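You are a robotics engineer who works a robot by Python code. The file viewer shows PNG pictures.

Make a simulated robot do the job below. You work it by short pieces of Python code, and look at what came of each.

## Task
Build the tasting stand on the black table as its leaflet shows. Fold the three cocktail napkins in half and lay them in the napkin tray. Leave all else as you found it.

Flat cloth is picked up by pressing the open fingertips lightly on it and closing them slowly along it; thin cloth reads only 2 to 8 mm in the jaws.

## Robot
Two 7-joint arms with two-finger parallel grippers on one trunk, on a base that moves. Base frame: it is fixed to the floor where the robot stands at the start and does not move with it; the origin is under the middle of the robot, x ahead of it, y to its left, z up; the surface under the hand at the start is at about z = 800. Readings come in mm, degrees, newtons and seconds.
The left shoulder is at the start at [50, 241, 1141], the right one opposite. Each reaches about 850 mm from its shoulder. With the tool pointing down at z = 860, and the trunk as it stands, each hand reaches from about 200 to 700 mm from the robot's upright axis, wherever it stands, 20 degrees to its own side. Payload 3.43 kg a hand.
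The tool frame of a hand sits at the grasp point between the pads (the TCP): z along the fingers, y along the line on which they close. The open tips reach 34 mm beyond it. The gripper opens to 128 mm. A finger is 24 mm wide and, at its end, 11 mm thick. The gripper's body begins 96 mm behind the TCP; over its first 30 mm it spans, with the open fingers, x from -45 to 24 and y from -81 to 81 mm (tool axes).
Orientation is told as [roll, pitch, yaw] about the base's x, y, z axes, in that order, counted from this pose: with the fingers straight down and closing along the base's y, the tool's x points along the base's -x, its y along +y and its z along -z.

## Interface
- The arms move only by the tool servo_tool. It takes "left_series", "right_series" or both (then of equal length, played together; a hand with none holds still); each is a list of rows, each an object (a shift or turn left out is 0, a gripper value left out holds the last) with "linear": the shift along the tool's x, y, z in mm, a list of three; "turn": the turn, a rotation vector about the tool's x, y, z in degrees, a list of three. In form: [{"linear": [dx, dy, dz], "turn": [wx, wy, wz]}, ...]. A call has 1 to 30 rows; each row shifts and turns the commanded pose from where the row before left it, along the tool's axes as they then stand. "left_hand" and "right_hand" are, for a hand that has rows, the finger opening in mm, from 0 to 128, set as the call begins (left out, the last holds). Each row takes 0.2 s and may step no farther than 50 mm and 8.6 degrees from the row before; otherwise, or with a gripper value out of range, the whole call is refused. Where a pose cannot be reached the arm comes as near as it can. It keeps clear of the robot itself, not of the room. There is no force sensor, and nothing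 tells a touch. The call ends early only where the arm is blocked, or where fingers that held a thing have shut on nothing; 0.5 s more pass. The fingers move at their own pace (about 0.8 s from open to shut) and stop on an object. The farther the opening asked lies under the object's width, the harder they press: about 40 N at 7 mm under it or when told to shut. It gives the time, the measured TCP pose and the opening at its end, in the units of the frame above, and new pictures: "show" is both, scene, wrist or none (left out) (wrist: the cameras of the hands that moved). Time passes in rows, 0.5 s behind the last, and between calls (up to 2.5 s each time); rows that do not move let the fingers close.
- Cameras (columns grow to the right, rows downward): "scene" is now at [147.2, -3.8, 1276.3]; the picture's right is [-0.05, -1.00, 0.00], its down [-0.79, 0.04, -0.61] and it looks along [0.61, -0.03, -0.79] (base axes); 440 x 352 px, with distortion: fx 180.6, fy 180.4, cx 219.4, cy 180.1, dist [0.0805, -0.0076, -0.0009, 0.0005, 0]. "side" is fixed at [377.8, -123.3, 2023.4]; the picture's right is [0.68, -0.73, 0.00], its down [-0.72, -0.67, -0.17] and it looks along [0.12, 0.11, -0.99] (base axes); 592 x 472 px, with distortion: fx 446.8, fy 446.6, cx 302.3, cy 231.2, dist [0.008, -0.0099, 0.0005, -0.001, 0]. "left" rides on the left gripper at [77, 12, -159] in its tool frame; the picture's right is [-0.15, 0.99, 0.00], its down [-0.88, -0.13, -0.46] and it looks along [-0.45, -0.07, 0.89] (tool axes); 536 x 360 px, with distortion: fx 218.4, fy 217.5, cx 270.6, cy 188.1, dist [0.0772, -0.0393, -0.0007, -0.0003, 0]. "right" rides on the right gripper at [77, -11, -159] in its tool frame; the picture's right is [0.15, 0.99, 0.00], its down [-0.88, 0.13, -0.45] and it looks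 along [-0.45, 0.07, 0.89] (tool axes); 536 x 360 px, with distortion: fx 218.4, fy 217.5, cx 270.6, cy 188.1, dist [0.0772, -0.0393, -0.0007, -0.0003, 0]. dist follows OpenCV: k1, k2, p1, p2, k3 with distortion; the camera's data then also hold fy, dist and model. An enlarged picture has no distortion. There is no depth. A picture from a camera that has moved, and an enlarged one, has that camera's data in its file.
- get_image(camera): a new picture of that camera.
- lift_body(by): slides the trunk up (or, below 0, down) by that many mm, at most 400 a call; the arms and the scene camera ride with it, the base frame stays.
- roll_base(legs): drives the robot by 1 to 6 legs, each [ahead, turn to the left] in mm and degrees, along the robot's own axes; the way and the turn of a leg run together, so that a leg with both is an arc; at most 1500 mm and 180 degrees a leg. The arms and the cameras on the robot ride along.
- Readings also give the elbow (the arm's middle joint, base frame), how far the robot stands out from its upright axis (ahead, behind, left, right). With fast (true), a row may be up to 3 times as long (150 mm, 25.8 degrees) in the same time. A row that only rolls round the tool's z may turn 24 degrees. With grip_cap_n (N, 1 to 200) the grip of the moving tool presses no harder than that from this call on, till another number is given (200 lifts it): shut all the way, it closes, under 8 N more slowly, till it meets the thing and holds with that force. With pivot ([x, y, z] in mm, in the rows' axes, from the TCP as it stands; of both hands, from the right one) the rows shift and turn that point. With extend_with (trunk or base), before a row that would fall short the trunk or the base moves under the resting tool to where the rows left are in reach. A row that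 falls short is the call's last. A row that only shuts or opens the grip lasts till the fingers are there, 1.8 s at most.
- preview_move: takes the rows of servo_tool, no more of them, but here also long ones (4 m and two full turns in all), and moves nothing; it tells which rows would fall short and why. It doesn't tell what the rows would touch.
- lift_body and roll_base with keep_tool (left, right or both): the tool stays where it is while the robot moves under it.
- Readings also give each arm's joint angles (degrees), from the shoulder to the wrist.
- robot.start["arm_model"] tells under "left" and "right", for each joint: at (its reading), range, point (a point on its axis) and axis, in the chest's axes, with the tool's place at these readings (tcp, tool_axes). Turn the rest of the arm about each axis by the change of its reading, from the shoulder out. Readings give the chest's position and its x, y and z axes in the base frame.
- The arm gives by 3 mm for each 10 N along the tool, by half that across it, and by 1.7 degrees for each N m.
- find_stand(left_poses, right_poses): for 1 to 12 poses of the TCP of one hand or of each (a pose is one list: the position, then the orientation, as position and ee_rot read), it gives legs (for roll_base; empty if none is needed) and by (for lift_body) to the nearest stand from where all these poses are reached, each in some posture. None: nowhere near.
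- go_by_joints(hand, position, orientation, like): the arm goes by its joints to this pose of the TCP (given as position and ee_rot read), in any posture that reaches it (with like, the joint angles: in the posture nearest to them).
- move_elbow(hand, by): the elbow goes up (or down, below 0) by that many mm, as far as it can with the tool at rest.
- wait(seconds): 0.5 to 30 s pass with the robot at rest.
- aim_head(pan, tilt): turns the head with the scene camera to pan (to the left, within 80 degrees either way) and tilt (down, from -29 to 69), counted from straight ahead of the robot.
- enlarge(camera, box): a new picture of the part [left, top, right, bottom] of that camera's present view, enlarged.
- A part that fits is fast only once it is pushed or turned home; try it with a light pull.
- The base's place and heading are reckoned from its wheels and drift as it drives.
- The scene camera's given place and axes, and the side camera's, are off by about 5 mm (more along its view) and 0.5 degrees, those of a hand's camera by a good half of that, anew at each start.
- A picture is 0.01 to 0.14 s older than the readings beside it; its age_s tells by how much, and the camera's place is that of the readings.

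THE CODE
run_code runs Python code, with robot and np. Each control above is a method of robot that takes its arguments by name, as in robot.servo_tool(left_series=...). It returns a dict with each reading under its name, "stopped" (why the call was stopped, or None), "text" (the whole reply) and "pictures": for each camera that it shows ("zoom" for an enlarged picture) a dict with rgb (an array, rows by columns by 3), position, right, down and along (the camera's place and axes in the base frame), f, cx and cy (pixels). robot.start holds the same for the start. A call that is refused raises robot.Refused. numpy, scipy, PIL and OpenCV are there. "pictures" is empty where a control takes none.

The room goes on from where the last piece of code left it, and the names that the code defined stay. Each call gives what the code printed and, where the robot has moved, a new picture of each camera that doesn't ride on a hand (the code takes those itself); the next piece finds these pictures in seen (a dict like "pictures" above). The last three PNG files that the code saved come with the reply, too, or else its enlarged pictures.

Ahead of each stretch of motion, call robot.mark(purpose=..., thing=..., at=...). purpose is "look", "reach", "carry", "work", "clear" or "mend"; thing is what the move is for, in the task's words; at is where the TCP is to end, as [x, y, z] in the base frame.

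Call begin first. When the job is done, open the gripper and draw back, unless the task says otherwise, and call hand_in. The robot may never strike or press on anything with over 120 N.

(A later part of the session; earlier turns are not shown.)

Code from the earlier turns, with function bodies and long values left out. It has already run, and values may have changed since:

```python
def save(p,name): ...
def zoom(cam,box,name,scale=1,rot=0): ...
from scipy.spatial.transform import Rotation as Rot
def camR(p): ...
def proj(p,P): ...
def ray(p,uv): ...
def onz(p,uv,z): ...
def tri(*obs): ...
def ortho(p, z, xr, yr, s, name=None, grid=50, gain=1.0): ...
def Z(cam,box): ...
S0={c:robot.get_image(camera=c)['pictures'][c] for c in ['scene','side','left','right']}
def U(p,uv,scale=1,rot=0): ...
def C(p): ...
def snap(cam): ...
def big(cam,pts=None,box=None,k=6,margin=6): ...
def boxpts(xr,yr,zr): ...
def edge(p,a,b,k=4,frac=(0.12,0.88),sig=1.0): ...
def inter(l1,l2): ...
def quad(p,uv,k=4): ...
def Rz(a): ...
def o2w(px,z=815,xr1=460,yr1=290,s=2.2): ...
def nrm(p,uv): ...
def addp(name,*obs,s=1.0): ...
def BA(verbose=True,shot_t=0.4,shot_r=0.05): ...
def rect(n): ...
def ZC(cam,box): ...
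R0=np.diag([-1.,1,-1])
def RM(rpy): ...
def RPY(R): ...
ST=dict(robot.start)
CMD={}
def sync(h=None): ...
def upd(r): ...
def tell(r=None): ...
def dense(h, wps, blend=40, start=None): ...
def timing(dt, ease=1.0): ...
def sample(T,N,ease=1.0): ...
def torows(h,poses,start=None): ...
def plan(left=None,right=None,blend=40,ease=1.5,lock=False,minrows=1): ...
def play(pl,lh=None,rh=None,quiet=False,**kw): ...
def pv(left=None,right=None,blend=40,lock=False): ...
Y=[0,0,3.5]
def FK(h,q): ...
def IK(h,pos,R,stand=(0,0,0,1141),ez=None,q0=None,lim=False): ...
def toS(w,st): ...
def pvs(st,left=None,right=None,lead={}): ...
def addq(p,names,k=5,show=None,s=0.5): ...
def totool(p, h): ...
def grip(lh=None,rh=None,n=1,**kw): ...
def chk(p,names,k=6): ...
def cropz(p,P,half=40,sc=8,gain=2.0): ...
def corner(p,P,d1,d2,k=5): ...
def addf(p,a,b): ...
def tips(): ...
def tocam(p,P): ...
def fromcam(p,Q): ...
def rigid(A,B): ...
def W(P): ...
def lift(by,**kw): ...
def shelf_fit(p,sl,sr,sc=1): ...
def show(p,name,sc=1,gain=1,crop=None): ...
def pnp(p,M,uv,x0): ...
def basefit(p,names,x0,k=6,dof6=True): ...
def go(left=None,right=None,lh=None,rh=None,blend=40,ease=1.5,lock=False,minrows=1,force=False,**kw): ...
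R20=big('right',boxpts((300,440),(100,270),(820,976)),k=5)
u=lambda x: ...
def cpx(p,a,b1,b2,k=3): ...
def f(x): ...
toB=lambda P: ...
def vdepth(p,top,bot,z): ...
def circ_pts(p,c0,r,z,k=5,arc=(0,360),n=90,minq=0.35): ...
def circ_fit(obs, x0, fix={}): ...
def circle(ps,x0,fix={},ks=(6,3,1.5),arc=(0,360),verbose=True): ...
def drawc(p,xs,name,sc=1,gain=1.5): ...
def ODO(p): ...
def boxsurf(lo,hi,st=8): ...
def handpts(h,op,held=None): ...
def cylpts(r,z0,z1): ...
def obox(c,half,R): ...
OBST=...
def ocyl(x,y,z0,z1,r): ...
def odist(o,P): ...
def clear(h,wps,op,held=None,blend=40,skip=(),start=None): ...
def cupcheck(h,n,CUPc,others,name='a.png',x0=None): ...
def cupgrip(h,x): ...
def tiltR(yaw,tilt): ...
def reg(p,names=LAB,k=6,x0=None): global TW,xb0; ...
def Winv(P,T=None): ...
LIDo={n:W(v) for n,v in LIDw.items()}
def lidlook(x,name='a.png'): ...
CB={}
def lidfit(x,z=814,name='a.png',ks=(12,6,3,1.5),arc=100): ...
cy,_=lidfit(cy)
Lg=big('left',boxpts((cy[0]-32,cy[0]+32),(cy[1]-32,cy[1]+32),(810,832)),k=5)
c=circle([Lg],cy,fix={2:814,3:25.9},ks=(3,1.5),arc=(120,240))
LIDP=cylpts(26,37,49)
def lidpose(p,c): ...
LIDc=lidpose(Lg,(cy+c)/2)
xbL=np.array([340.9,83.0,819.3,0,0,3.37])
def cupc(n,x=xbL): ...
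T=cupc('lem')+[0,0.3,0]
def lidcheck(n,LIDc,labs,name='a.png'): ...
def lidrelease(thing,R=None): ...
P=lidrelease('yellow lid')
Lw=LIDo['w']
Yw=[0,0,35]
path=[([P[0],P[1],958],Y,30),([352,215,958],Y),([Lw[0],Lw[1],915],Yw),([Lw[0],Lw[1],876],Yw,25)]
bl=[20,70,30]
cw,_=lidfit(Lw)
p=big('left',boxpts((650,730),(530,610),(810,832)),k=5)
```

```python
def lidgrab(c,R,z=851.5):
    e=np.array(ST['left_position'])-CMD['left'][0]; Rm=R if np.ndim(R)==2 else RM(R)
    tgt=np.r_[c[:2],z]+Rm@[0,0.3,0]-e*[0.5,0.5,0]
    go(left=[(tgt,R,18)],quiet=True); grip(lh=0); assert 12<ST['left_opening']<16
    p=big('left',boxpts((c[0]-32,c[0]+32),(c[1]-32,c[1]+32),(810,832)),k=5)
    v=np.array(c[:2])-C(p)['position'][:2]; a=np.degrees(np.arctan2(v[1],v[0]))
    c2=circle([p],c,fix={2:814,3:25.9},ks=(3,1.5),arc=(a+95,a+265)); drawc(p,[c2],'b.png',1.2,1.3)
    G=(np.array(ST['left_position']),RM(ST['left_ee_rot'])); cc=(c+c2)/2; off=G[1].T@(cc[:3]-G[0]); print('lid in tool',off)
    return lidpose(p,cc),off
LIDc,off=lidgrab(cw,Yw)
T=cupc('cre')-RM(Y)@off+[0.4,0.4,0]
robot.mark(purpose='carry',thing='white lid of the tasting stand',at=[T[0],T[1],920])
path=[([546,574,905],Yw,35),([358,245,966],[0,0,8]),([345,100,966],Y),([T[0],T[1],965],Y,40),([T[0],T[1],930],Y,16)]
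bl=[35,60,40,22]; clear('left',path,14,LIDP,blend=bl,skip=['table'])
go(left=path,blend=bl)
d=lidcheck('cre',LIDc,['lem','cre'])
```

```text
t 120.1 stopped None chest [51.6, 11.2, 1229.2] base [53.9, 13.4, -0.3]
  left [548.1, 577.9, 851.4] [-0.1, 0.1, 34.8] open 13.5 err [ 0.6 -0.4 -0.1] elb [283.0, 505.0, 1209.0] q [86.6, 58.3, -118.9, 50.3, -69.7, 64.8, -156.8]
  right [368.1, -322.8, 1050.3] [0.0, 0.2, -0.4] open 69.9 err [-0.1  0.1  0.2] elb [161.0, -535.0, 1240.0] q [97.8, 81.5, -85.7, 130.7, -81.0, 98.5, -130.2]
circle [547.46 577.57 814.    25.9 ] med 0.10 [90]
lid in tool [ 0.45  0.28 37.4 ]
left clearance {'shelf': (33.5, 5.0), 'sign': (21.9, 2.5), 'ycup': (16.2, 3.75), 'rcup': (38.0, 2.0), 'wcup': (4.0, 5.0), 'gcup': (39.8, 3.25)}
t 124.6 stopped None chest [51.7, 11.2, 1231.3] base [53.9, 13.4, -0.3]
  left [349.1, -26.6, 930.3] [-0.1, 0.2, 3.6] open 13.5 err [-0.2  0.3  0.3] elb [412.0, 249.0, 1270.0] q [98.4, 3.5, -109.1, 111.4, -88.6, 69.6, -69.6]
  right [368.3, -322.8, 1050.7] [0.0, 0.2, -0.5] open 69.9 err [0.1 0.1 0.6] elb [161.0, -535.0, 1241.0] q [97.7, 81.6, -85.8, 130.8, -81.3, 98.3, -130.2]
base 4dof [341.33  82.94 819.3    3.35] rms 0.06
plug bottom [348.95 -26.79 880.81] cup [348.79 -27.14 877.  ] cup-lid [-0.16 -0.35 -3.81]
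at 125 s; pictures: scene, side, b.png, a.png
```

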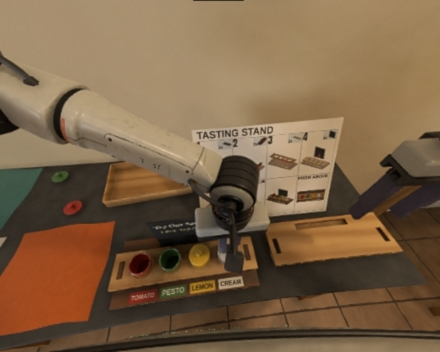

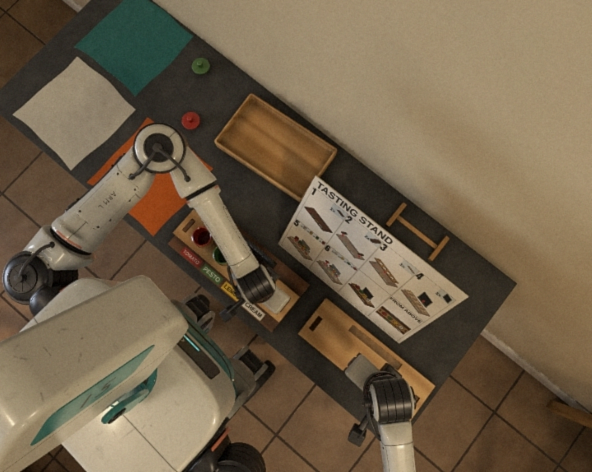

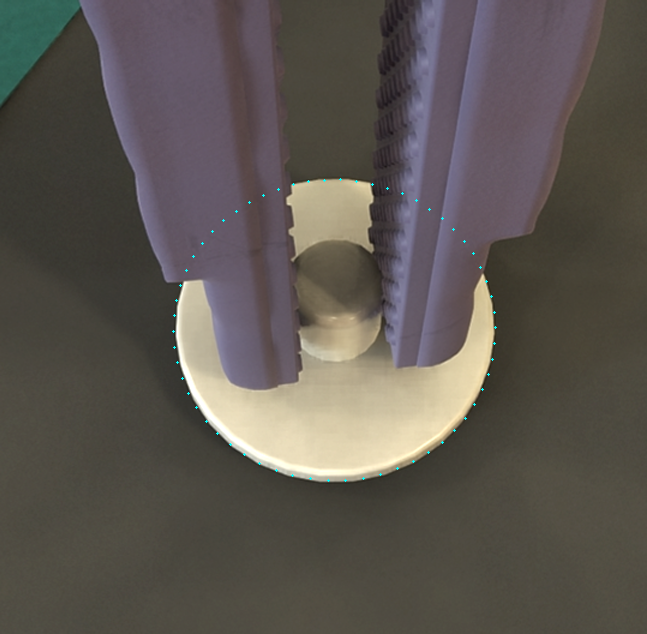

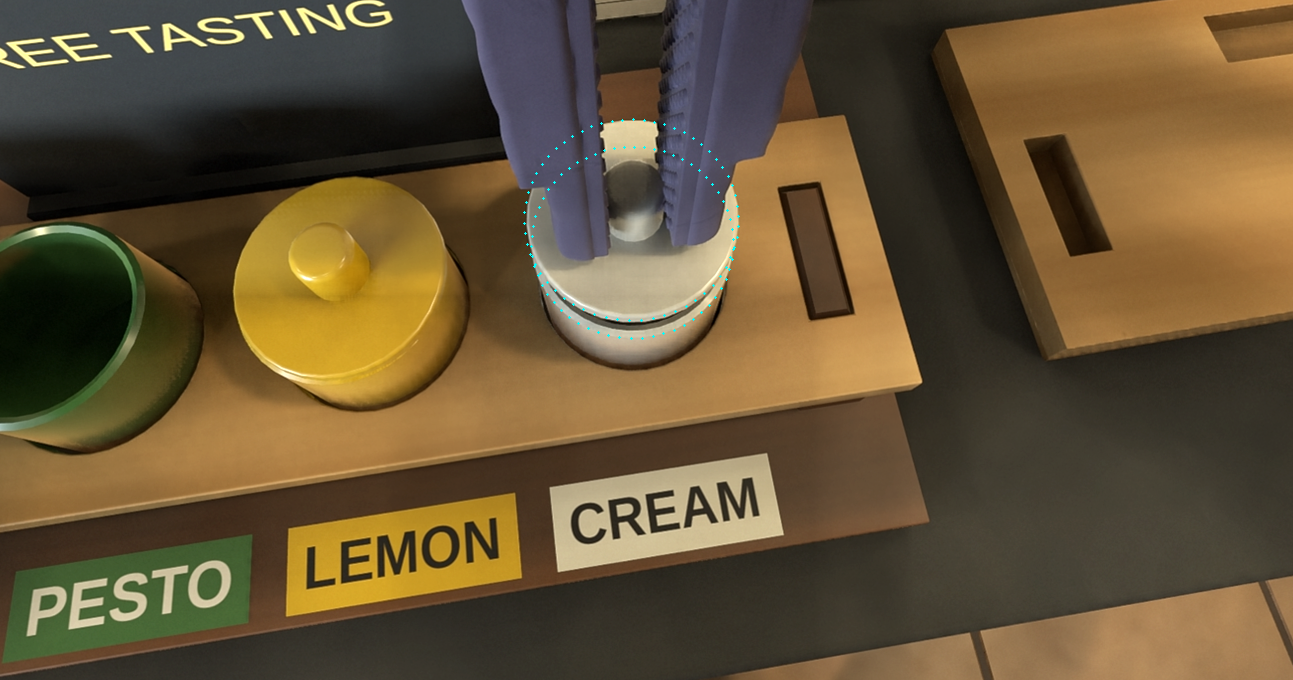

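```python
P=CMD['left'][0]+[-0.1,-0.3,0]
go(left=[([P[0],P[1],917],Y,5)],ease=0.8)
assert abs(ST['left_position'][2]-920.3)<1.2
P=lidrelease('white lid')
OBST['wcup']=ocyl(*Winv([348.8,-27.1,0])[:2],819,900,26)
Rg=tiltR(35,24); Lg_=LIDo['g'][:2]+[-2.7,3.0]; print(Lg_)
def tcp_for(xy,z,R): return np.r_[xy,z]-R@[5,0,34]
Tg=tcp_for(Lg_,820,Rg)
robot.mark(purpose='reach',thing='green lid of the tasting stand',at=list(Tg))
path=[([P[0],P[1],962],Y,30),([352,215,962],tiltR(8,2)),(Tg+[-25,-17,65],Rg),(Tg+[-6,-4,26],Rg,25)]
bl=[20,70,30]; clear('left',path+[(Tg,Rg)],34,blend=bl+[0]); pv(left=path+[(Tg,Rg)])
go(left=path,blend=bl)
cg,_=lidfit(Lg_)
```

```text
t 125.5 stopped None chest [51.1, 11.5, 1231.4] base [53.9, 13.4, -0.3]
  left [348.9, -27.6, 920.4] [-0.1, 0.1, 3.6] open 13.5 err [-0.3 -0.4  3.4] elb [413.0, 246.0, 1264.0] q [97.3, 3.0, -110.2, 110.7, -89.9, 68.8, -69.4]
  right [367.8, -322.5, 1050.6] [0.0, 0.2, -0.4] open 69.9 err [-0.4  0.4  0.5] elb [161.0, -535.0, 1241.0] q [97.6, 81.6, -85.9, 130.8, -81.3, 98.2, -130.2]
[686.94 574.93]
left clearance {'shelf': (38.9, 0.0), 'sign': (21.5, 2.0), 'table': (16.2, 5.0), 'ycup': (16.8, 0.0), 'wcup': (-9.2, 0.0)}
21 rows: every row is in reach
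t 130.7 stopped None chest [51.5, 11.2, 1230.6] base [53.9, 13.4, -0.3]
  left [673.5, 565.2, 879.0] [0.0, -23.8, 34.8] open 34.5 err [ 0.2 -0.4 -0.1] elb [318.0, 476.0, 1206.0] q [85.7, 50.0, -115.0, 49.0, -89.2, 47.6, -139.5]
  right [368.1, -322.8, 1050.3] [0.0, 0.2, -0.4] open 69.9 err [-0.1  0.1  0.2] elb [161.0, -535.0, 1241.0] q [97.7, 81.6, -85.8, 130.8, -81.2, 98.3, -130.2]
circle [686.71 574.86 814.    25.89] med 0.08 [88]
at 131 s; pictures: scene, side, a.png
```

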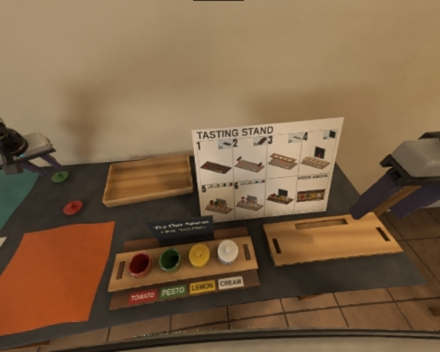

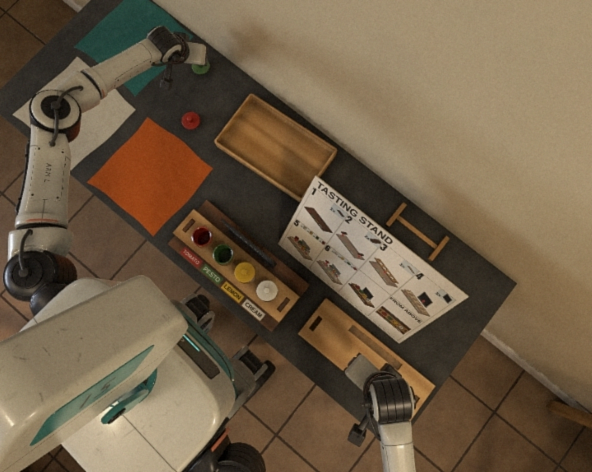

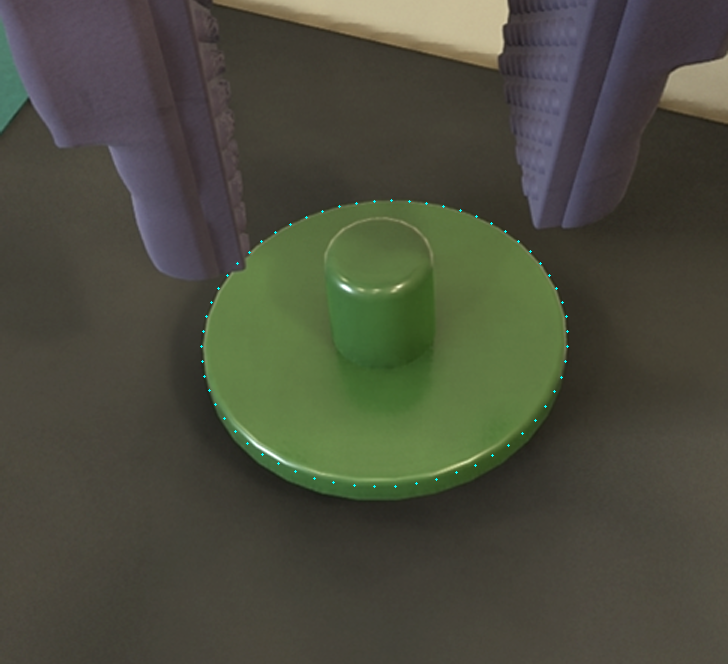

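```python
Tg=tcp_for(cg[:2],819.7,Rg)+Rg@[0,0.3,0]
go(left=[(Tg,Rg,18)],quiet=True); grip(lh=0); assert 12<ST['left_opening']<16
p=big('left',boxpts((cg[0]-32,cg[0]+32),(cg[1]-32,cg[1]+32),(805,832)),k=5); Lg2=p
drawc(p,[cg,cg-[0,0,5.5,0]],'b.png',1.5,1.5)
G=(np.array(ST['left_position']),RM(ST['left_ee_rot'])); off=G[1].T@(cg[:3]-G[0]); LIDc=lidpose(p,cg); print(off)
Rp=tiltR(60,24); T=cupc('pes')-Rp@off+[0.2,0.2,0]; zs=G[0][2]+68.9; T[2]=zs; print(T)
a=np.radians(np.arange(0,360,15)); LIDT=(np.array([(26*np.cos(t),26*np.sin(t),z) for t in a for z in(0,-6,-12)])@G[1])+off
path=[(Tg+[-10,-8,50],Rg,30),([400,300,zs+48],tiltR(50,24)),([T[0]+3,T[1]+50,zs+42],Rp),([T[0],T[1],zs+38],Rp,35),([T[0],T[1],zs+10.5],Rp,14)]
bl=[35,70,25,15]; clear('left',path+[(T,Rp)],14,LIDT,blend=bl+[0],skip=['table','gcup']); pv(left=path+[(T-[0,0,4],Rp)],blend=bl+[0])
```

```text
t 132.7 stopped None chest [51.6, 11.2, 1230.6] base [53.9, 13.4, -0.3]
  left [679.0, 568.7, 852.3] [0.0, -23.9, 34.8] open 12.9 err [ 0.  -1.1 -0.5] elb [329.0, 461.0, 1186.0] q [80.7, 46.4, -113.2, 41.5, -86.3, 45.2, -143.5]
  right [368.2, -322.8, 1050.2] [0.0, 0.2, -0.4] open 69.9 err [0.  0.1 0.1] elb [161.0, -535.0, 1241.0] q [97.7, 81.6, -85.8, 130.8, -81.2, 98.3, -130.2]
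[ 6.52  0.65 39.  ]
[335.31 112.07 921.2 ]
left clearance {'shelf': (23.4, 6.0), 'sign': (26.7, 2.9), 'ycup': (22.7, 6.0), 'rcup': (21.2, 6.0)}
19 rows: every row is in reach
at 133 s; pictures: scene, side, b.png
```

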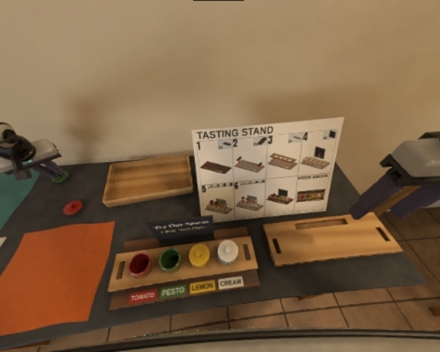

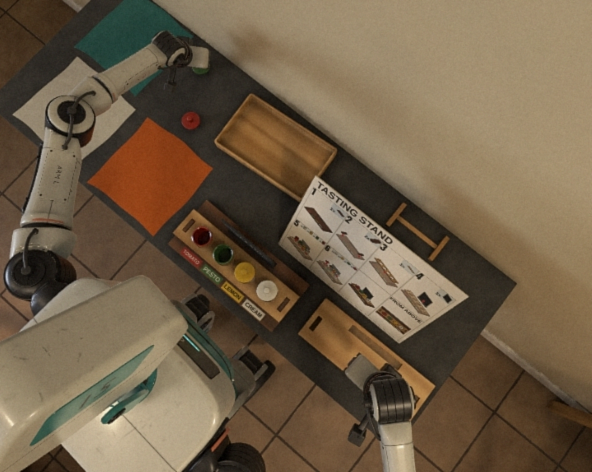

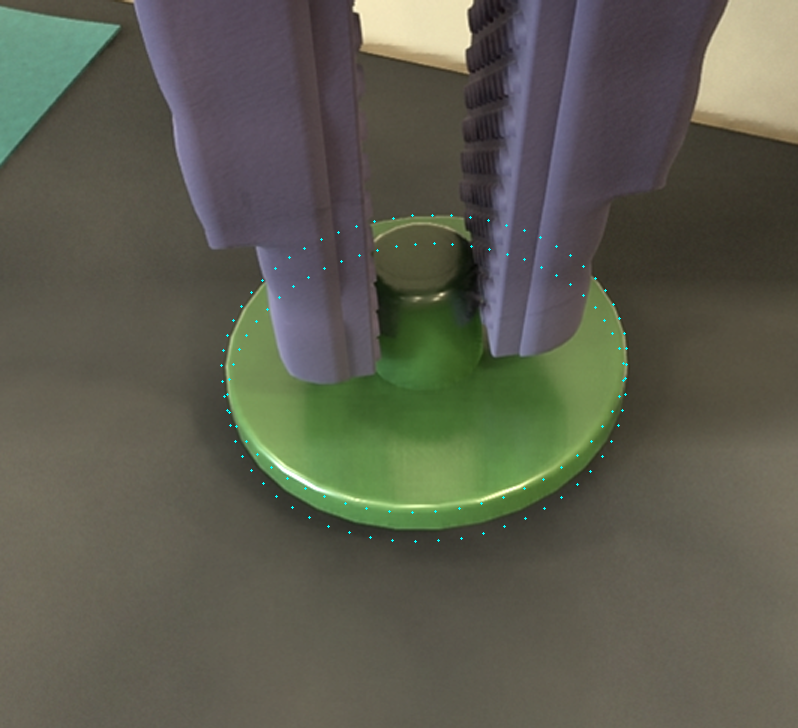

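```python
cg2=cg.copy(); cg2[:3]+=G[1]@[0,-0.4,0]; LIDc=lidpose(Lg2,cg2)
robot.mark(purpose='carry',thing='green lid of the tasting stand',at=list(T))
go(left=path,blend=bl)
P=np.array(ST['left_position'])
p=big('left',boxpts((265,380),(-10,240),(820,890)),k=4); show(p,'c.png',1,1.3); Lq=p
d=lidcheck('pes',LIDc,['tom','pes'])
```

```text
t 136.6 stopped None chest [51.6, 11.1, 1229.7] base [53.9, 13.4, -0.3]
  left [335.3, 111.4, 932.1] [-0.1, -24.1, 59.9] open 12.9 err [-0.  -0.7  0.4] elb [413.0, 286.0, 1237.0] q [92.5, 10.4, -109.8, 128.7, -100.6, 97.5, -0.2]
  right [368.2, -322.8, 1050.3] [0.0, 0.2, -0.4] open 69.9 err [0.  0.1 0.2] elb [161.0, -535.0, 1240.0] q [97.8, 81.5, -85.7, 130.7, -81.1, 98.4, -130.2]
base 4dof [339.88  83.63 819.91   3.33] rms 0.13
plug bottom [339.93 120.29 881.74] cup [338.51 121.41 877.61] cup-lid [-1.42  1.12 -4.14]
at 137 s; pictures: scene, side, c.png, a.png
```

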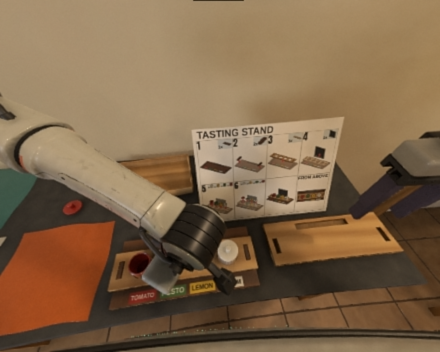

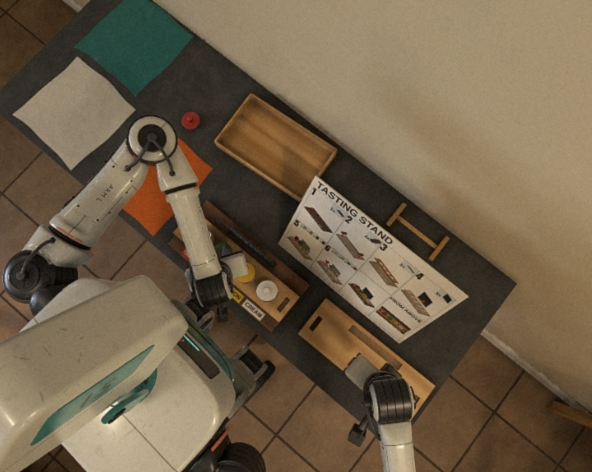

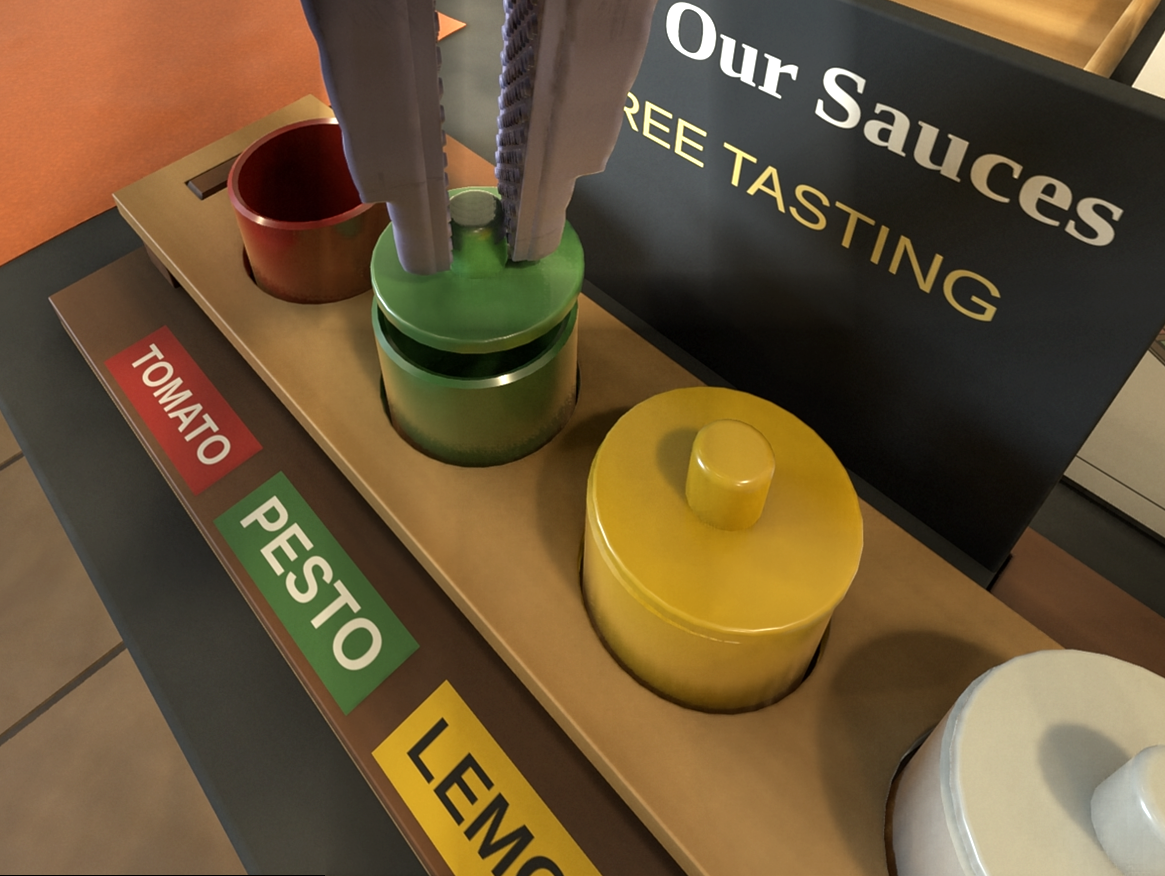

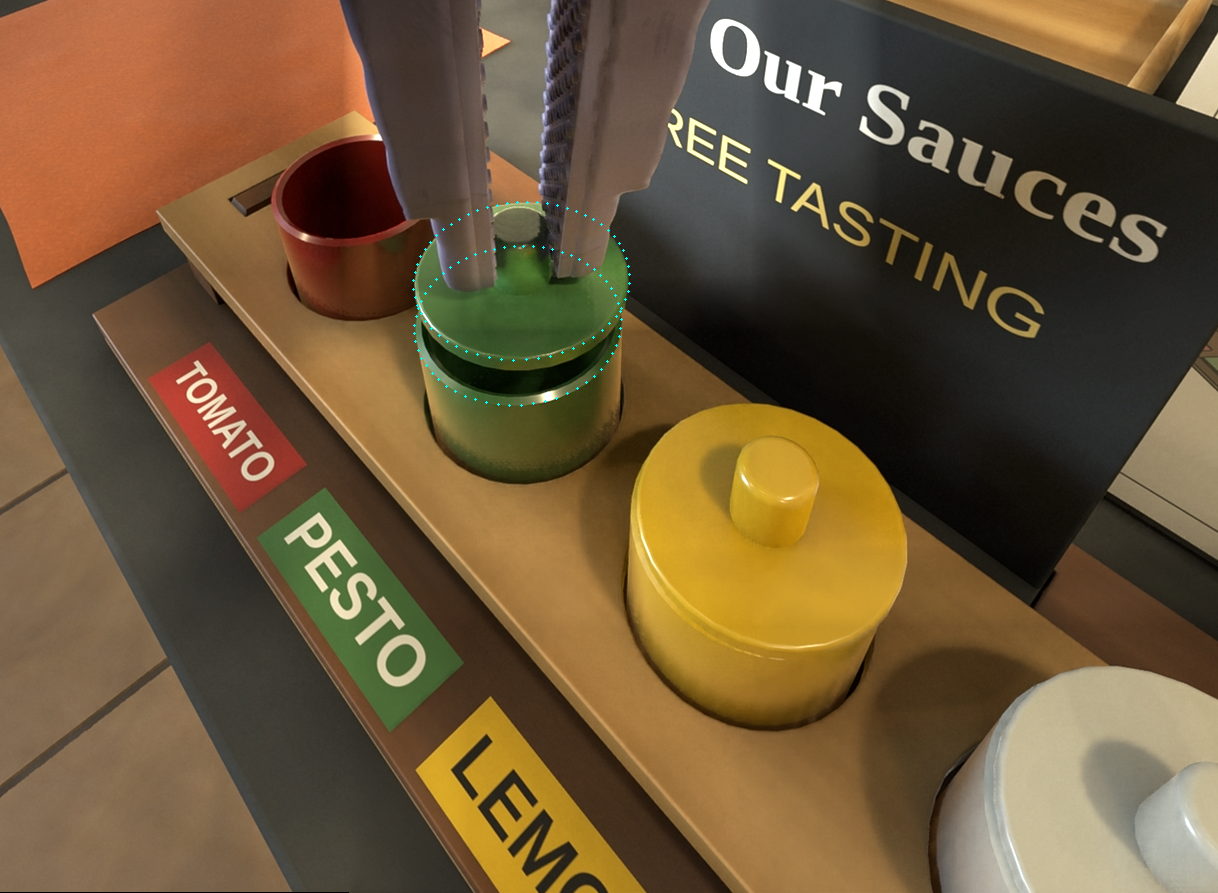

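```python
P=CMD['left'][0]+[-1.3,1.0,0]
go(left=[([P[0],P[1],P[2]-1.5],Rp,2),([P[0],P[1],zs-2.5],Rp,5)],blend=0,ease=0.8)
p=big('left',boxpts((305,375),(85,155),(850,895)),k=6); show(p,'a.png',1.5,1.5)
```

```text
t 137.8 stopped None chest [51.2, 11.1, 1229.9] base [53.9, 13.4, -0.3]
  left [334.0, 112.6, 921.2] [-0.2, -24.2, 59.9] open 12.9 err [-0.  -0.5  2.5] elb [413.0, 285.0, 1230.0] q [91.3, 10.1, -111.4, 128.4, -102.5, 96.9, 0.3]
  right [367.9, -322.8, 1050.5] [0.0, 0.2, -0.4] open 69.9 err [-0.3  0.1  0.4] elb [161.0, -535.0, 1240.0] q [97.8, 81.5, -85.7, 130.7, -81.1, 98.4, -130.2]
at 138 s; pictures: scene, side, a.png
```

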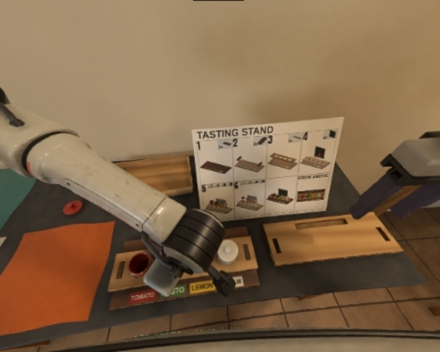

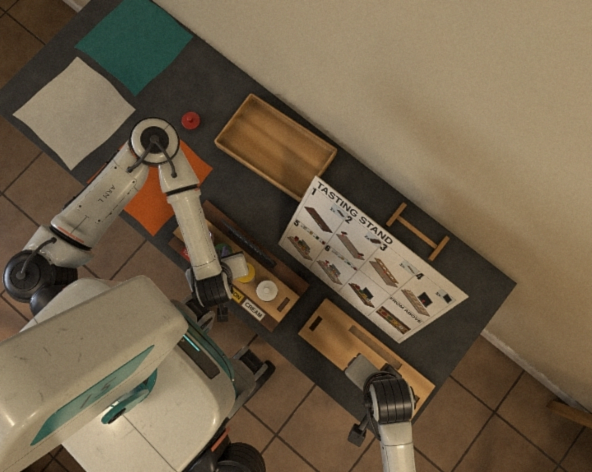

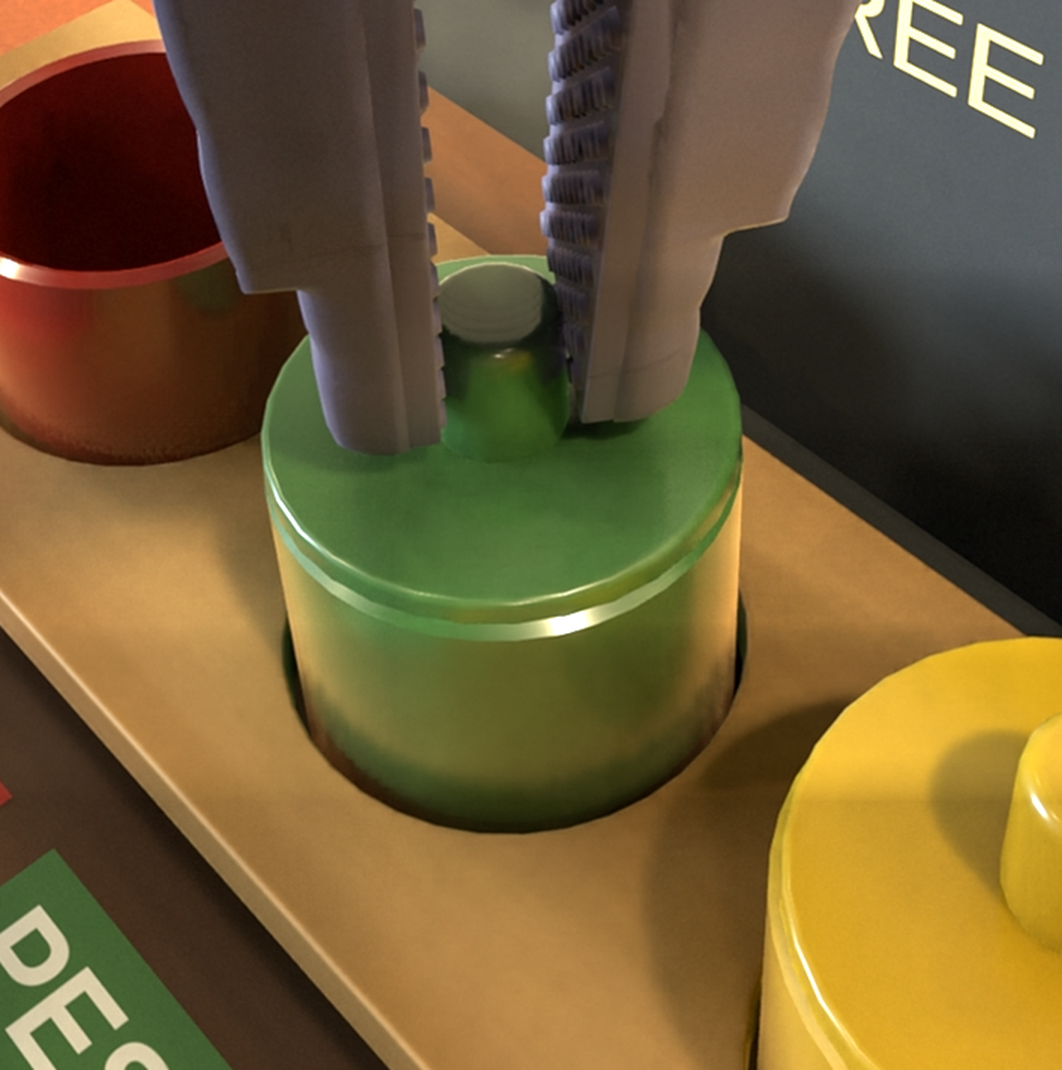

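```python
P=lidrelease('green lid')
OBST['gcup']=ocyl(*Winv([339.3,120.7,0])[:2],819,900,26)
Lr=LIDo['r']+[-1.8,1.4,0]; Yw=[0,0,25]
robot.mark(purpose='reach',thing='red lid of the tasting stand',at=[Lr[0],Lr[1],851.5])
path=[([P[0]-3,P[1]-5,962],Rp,30),([385,265,958],tiltR(40,12)),([Lr[0],Lr[1],912],Yw),([Lr[0],Lr[1],876],Yw,25)]
bl=[20,60,28]; clear('left',path,34,blend=bl)
go(left=path,blend=bl)
cr,_=lidfit(Lr)
```

```text
left clearance {'shelf': (37.8, 0.0), 'sign': (7.5, 1.45), 'ycup': (21.7, 0.0), 'rcup': (27.5, 0.0), 'gcup': (-9.7, 0.05)}
t 141.8 stopped None chest [51.6, 11.2, 1229.6] base [53.9, 13.4, -0.3]
  left [548.1, 476.3, 875.6] [0.2, 0.1, 25.1] open 33.9 err [ 0.5 -0.8 -0.4] elb [273.0, 512.0, 1226.0] q [91.6, 60.9, -115.5, 73.8, -82.2, 67.4, -143.2]
  right [368.2, -322.8, 1050.3] [0.0, 0.2, -0.4] open 69.9 err [0.  0.1 0.2] elb [161.0, -535.0, 1240.0] q [97.8, 81.5, -85.7, 130.7, -81.1, 98.4, -130.2]
circle [548.1  475.28 814.    25.9 ] med 0.06 [54]
at 142 s; pictures: scene, side, a.png
```

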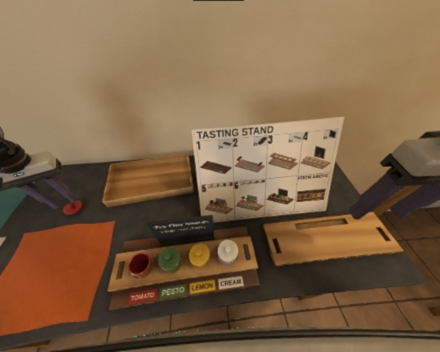

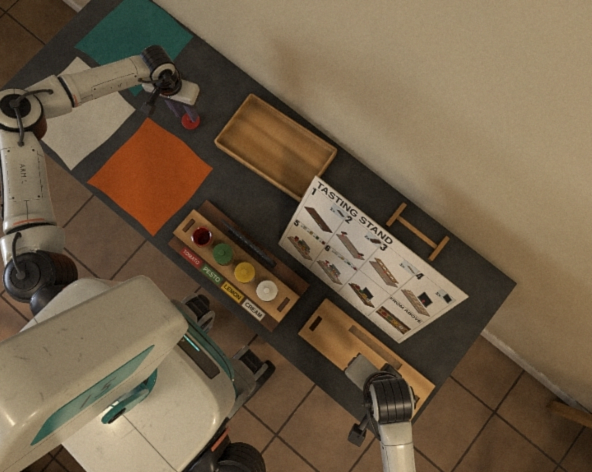

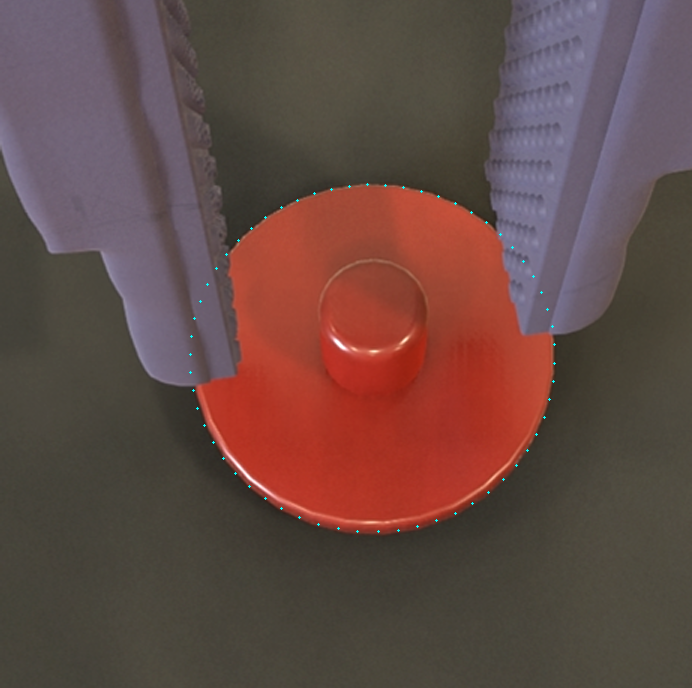

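```python
LIDc,off=lidgrab(cr,Yw)
T=cupc('tom')-RM(Y)@off+[-0.2,0.6,0]
robot.mark(purpose='carry',thing='red lid of the tasting stand',at=[T[0],T[1],920])
path=[([545,473,900],Yw,35),([365,260,948],[0,0,8]),([T[0]+2,T[1]+4,946],Y,35),([T[0],T[1],930],Y,14)]
bl=[35,40,12]; clear('left',path,14,LIDP,blend=bl,skip=['table'])
go(left=path,blend=bl)
d=lidcheck('tom',LIDc,['tom','pes'])
```

```text
t 143.8 stopped None chest [51.6, 11.2, 1229.6] base [53.9, 13.4, -0.3]
  left [548.3, 475.3, 851.6] [0.2, 0.1, 25.1] open 13.5 err [ 0.6 -0.6  0.1] elb [279.0, 508.0, 1216.0] q [88.2, 59.5, -115.4, 71.8, -82.1, 64.4, -143.6]
  right [368.1, -322.8, 1050.3] [0.0, 0.2, -0.4] open 69.9 err [-0.1  0.1  0.2] elb [161.0, -535.0, 1240.0] q [97.8, 81.5, -85.7, 130.7, -81.1, 98.4, -130.2]
circle [548.6  475.34 814.    25.9 ] med 0.06 [90]
lid in tool [-0.11 -0.15 37.6 ]
left clearance {'shelf': (33.5, 4.0), 'rcup': (4.0, 4.0), 'gcup': (21.8, 4.0)}
t 146.6 stopped None chest [51.6, 11.2, 1228.9] base [53.9, 13.4, -0.3]
  left [334.5, 193.3, 930.4] [0.2, 0.0, 3.4] open 13.5 err [-0.1 -1.   0.4] elb [313.0, 481.0, 1250.0] q [98.1, 51.4, -114.5, 140.1, -100.9, 74.8, -87.0]
  right [368.1, -322.8, 1050.3] [0.0, 0.2, -0.4] open 69.9 err [-0.1  0.1  0.2] elb [161.0, -535.0, 1239.0] q [97.9, 81.5, -85.6, 130.7, -81.0, 98.5, -130.2]
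base 4dof [340.51  83.18 819.59   3.37] rms 0.12
plug bottom [334.86 193.01 880.99] cup [334.56 193.78 877.29] cup-lid [-0.3   0.78 -3.69]
at 147 s; pictures: scene, side, b.png, a.png
```

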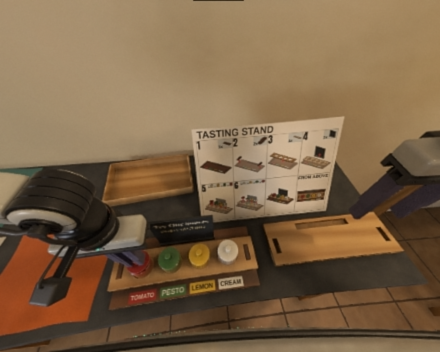

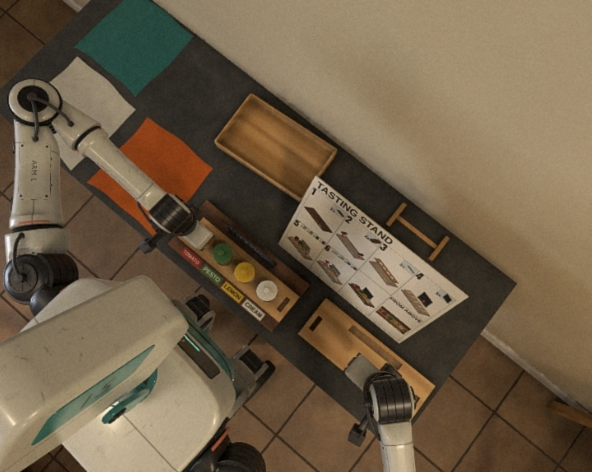

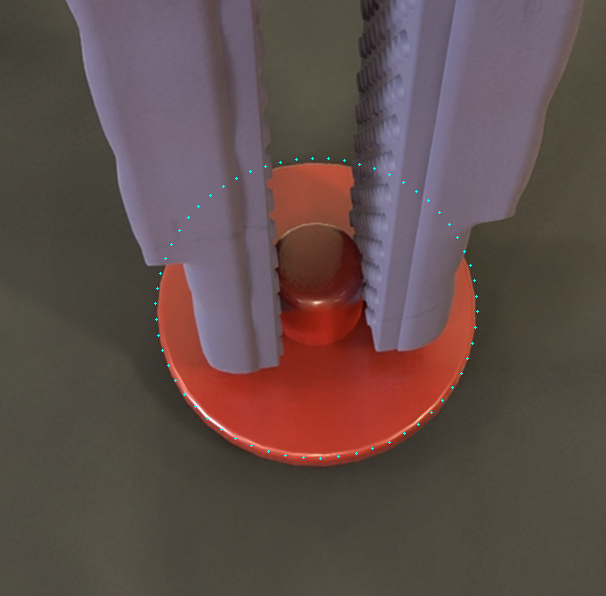

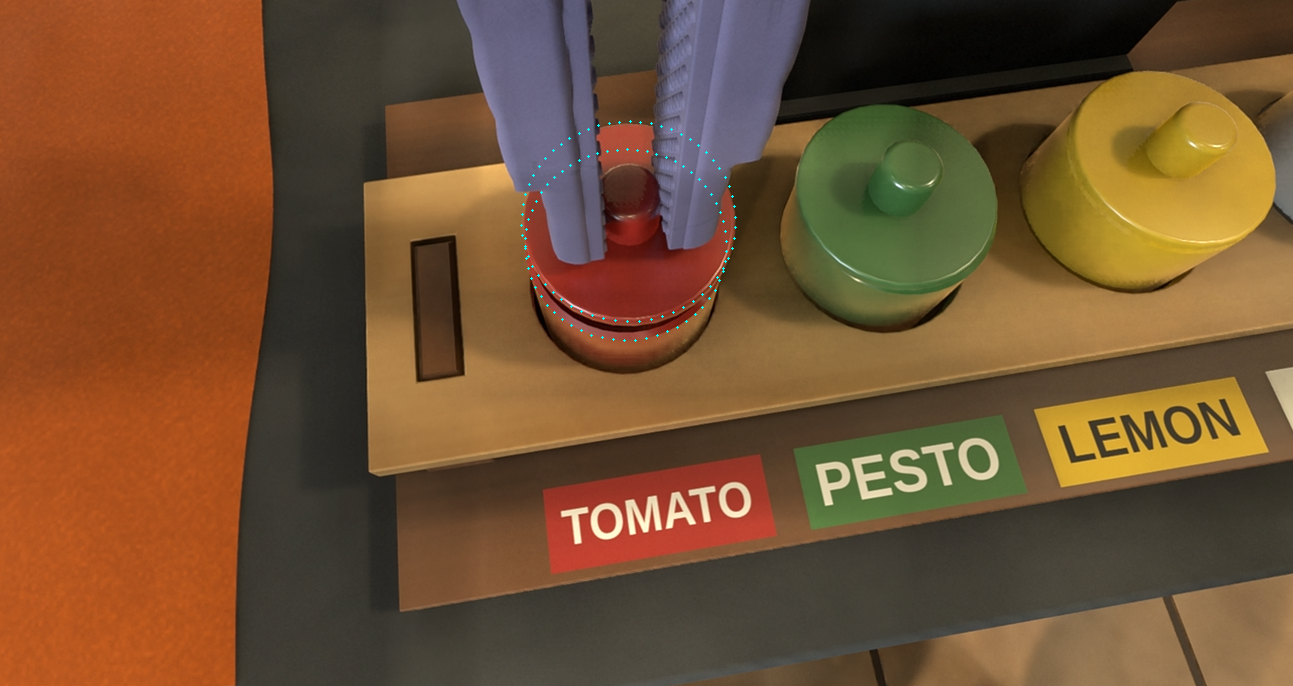

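```python
P=CMD['left'][0]+[0,0.7,0]
go(left=[([P[0],P[1],917],Y,5)],ease=0.8)
assert abs(ST['left_position'][2]-920.5)<1.2
P=lidrelease('red lid')
OBST['rcup']=ocyl(*Winv([334.8,193.8,0])[:2],819,900,26)
D14=ODO(big('side',box=[0,0,345,245],k=5)); ortho(C(D14),805,(180,800),(60,1000),1.9,'a.png',gain=1.6);
```

```text
t 147.6 stopped None chest [51.1, 11.0, 1229.1] base [53.9, 13.4, -0.3]
  left [334.9, 193.9, 920.6] [0.2, -0.1, 3.4] open 13.5 err [ 0.3 -1.1  3.6] elb [314.0, 480.0, 1244.0] q [96.5, 51.1, -115.3, 139.4, -103.0, 74.1, -86.8]
  right [367.8, -322.9, 1050.5] [0.0, 0.2, -0.4] open 69.9 err [-0.4  0.   0.4] elb [161.0, -535.0, 1240.0] q [97.9, 81.5, -85.7, 130.7, -81.0, 98.5, -130.2]
at 148 s; pictures: scene, side, a.png
```

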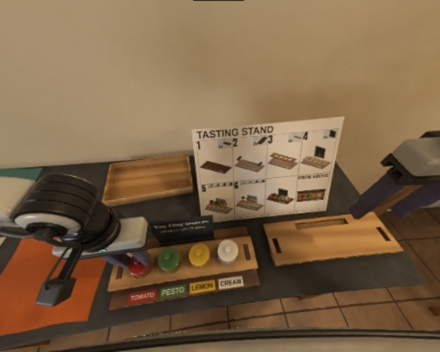

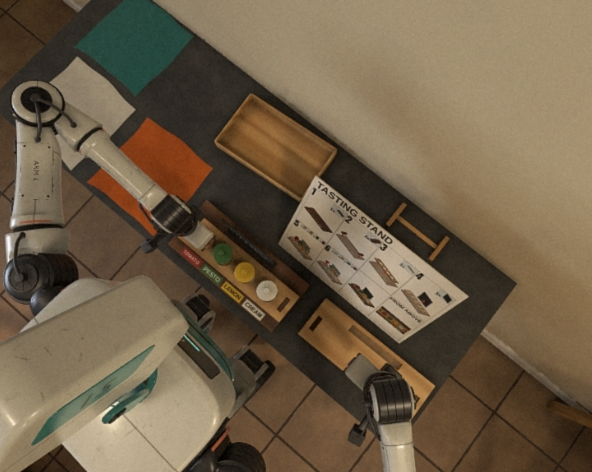

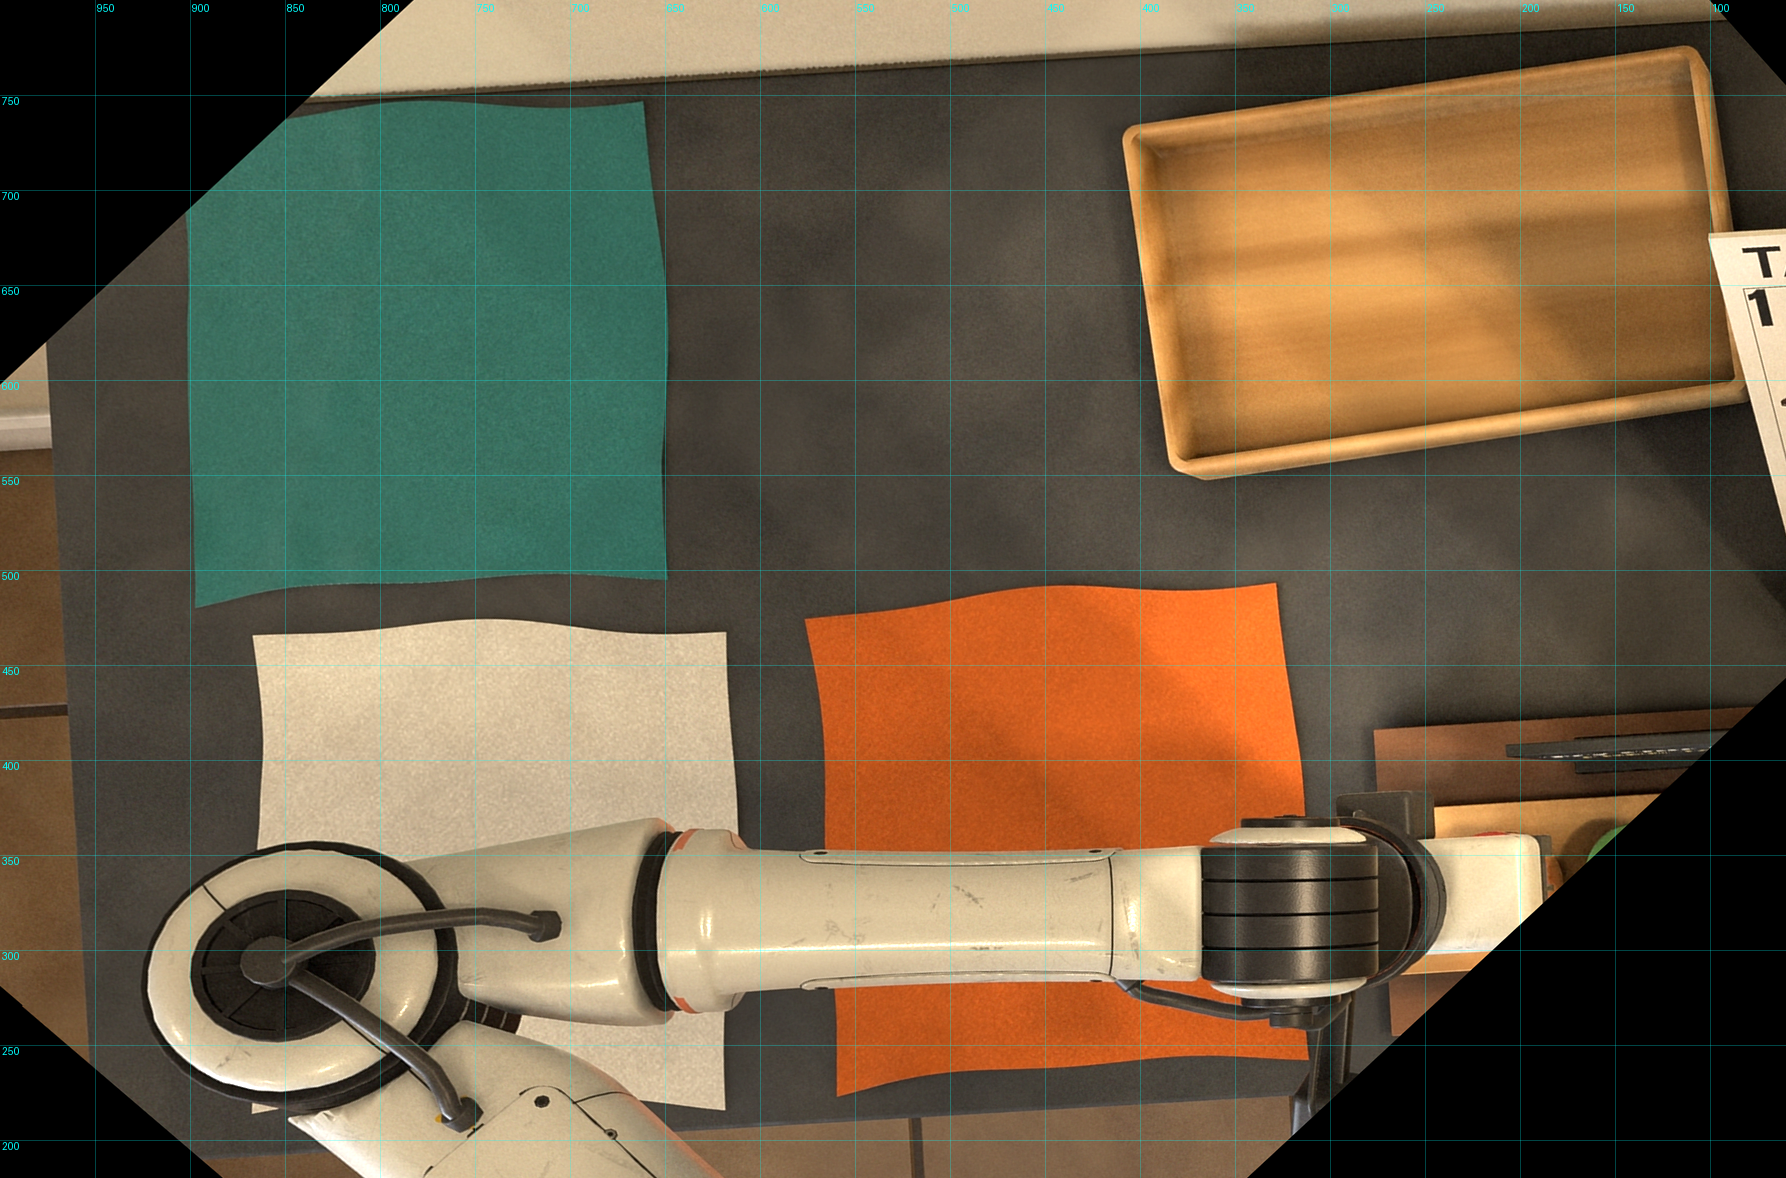

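```python
sq=ZC('scene',[0,250,200,352])
print('left front leg foot',onz(C(S0['scene']),(43,324),0))
# pelvis and hips as the right hand camera saw them from the side
print('hip edge at z 800..650',[onz(C(R20),U(R20,(1272,200),1,180)[1],z).round(0) for z in(800,650)])
pq=big('side',boxpts((20,260),(-220,240),(800,)),k=4); show(pq,'a.png',1.5,1.6)
def pair(c,ang,half=111,tilt=0,lean=1.5):
    # c: point midway between the two pairs of fingertips; ang: yaw of the napkin; returns TCP poses
    out={}; Ra=Rz(np.radians(ang))@Rot.from_euler('y',-tilt,degrees=True).as_matrix()
    for h,s in(('left',1),('right',-1)):
        R=Ra@Rot.from_euler('x',-s*lean,degrees=True).as_matrix()@Rz(np.radians(90*s))@R0
        out[h]=(np.array(c,float)+Ra@[0,s*half,0]-R@[0,0,34],R)
    return out
q=pair([358,444,804],4); print({h:(q[h][0],q[h][1][:,2]) for h in q})
for st,items in [((62,510,-12,1150),[('orange',pair([358,444,804],4)),('or up',pair([380,444,960],4)),('tray far',pair([715,245,915],8.2,tilt=30)),('tray far hi',pair([700,245,960],8.2,tilt=30)),('tray near',pair([625,232,828],8.2,tilt=30))]),((62,510,19,1150),[('white',pair([341,742,804],0)),('teal',pair([613,779,804],3)),('teal up',pair([590,770,960],3))])]:
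    for nm,q in items:
        print(nm,*[IK(h,q[h][0],q[h][1],st,1170,q0=[95,40,-100,90,-90,80,-20]) for h in q])
```

```text
left front leg foot [244.86 912.75   0.  ]
hip edge at z 800..650 [array([239.,  32., 800.]), array([172., -29., 650.])]
{'left': (array([350.19, 555.62, 837.99]), array([ 0.  , -0.03, -1.  ])), 'right': (array([365.81, 332.38, 837.99]), array([-0.  ,  0.03, -1.  ]))}
orange (array([  96.,   32., -114.,  136., -102.,   71.,   30.]), 0.0, array([ 458.,  826., 1170.])) (array([  96.,   34., -112.,  124.,  -96.,   70.,  -16.]), 0.0, array([ 288.,   52., 1170.]))
or up (array([ 93.,  36., -75., 132., -77.,  99.,  23.]), 0.0, array([ 451.,  846., 1170.])) (array([ 93.,  35., -78., 119., -80.,  99., -20.]), 0.0, array([ 285.,   50., 1170.]))
tray far (array([  94.,   -6.,  -99.,   53., -111.,   79.,   -7.]), 0.0, array([ 448.,  619., 1170.])) (array([  95.,   31., -101.,   55.,  -82.,   55.,  -87.]), 0.0, array([ 301.,   68., 1170.]))
tray far hi (array([  94.,   -5.,  -87.,   57., -118.,   89.,   -8.]), 0.0, array([ 451.,  626., 1170.])) (array([ 94.,  34., -89.,  61., -90.,  64., -84.]), 0.0, array([ 289.,   54., 1170.]))
tray near (array([  95.,   -9., -115.,   71., -107.,   72.,   16.]), 0.0, array([ 444.,  608., 1170.])) (array([  97.,   46., -118.,   82.,  -90.,   39.,  -72.]), 0.0, array([ 241.,   11., 1170.]))
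white (array([  99.,   56., -116.,  121.,  -94.,   71.,  -45.]), 0.0, array([ 128., 1049., 1170.])) (array([  95.,    7., -109.,  114.,  -94.,   70.,   35.]), 0.0, array([ 487.,  379., 1170.]))
teal (array([  96.,    3., -147.,   31.,  -34.,   70.,  -92.]), 0.0, array([ 322.,  862., 1163.])) (array([  96.,   -0., -122.,   51.,  -63.,   68.,  -30.]), 0.0, array([ 475.,  415., 1170.]))
teal up (array([ 93.,  17., -77.,  47., -96., 102., -76.]), 0.0, array([ 291.,  922., 1170.])) (array([ 93.,   8., -79.,  61., -93., 100., -21.]), 0.0, array([ 487.,  378., 1170.]))
at 148 s; pictures: a.png
```

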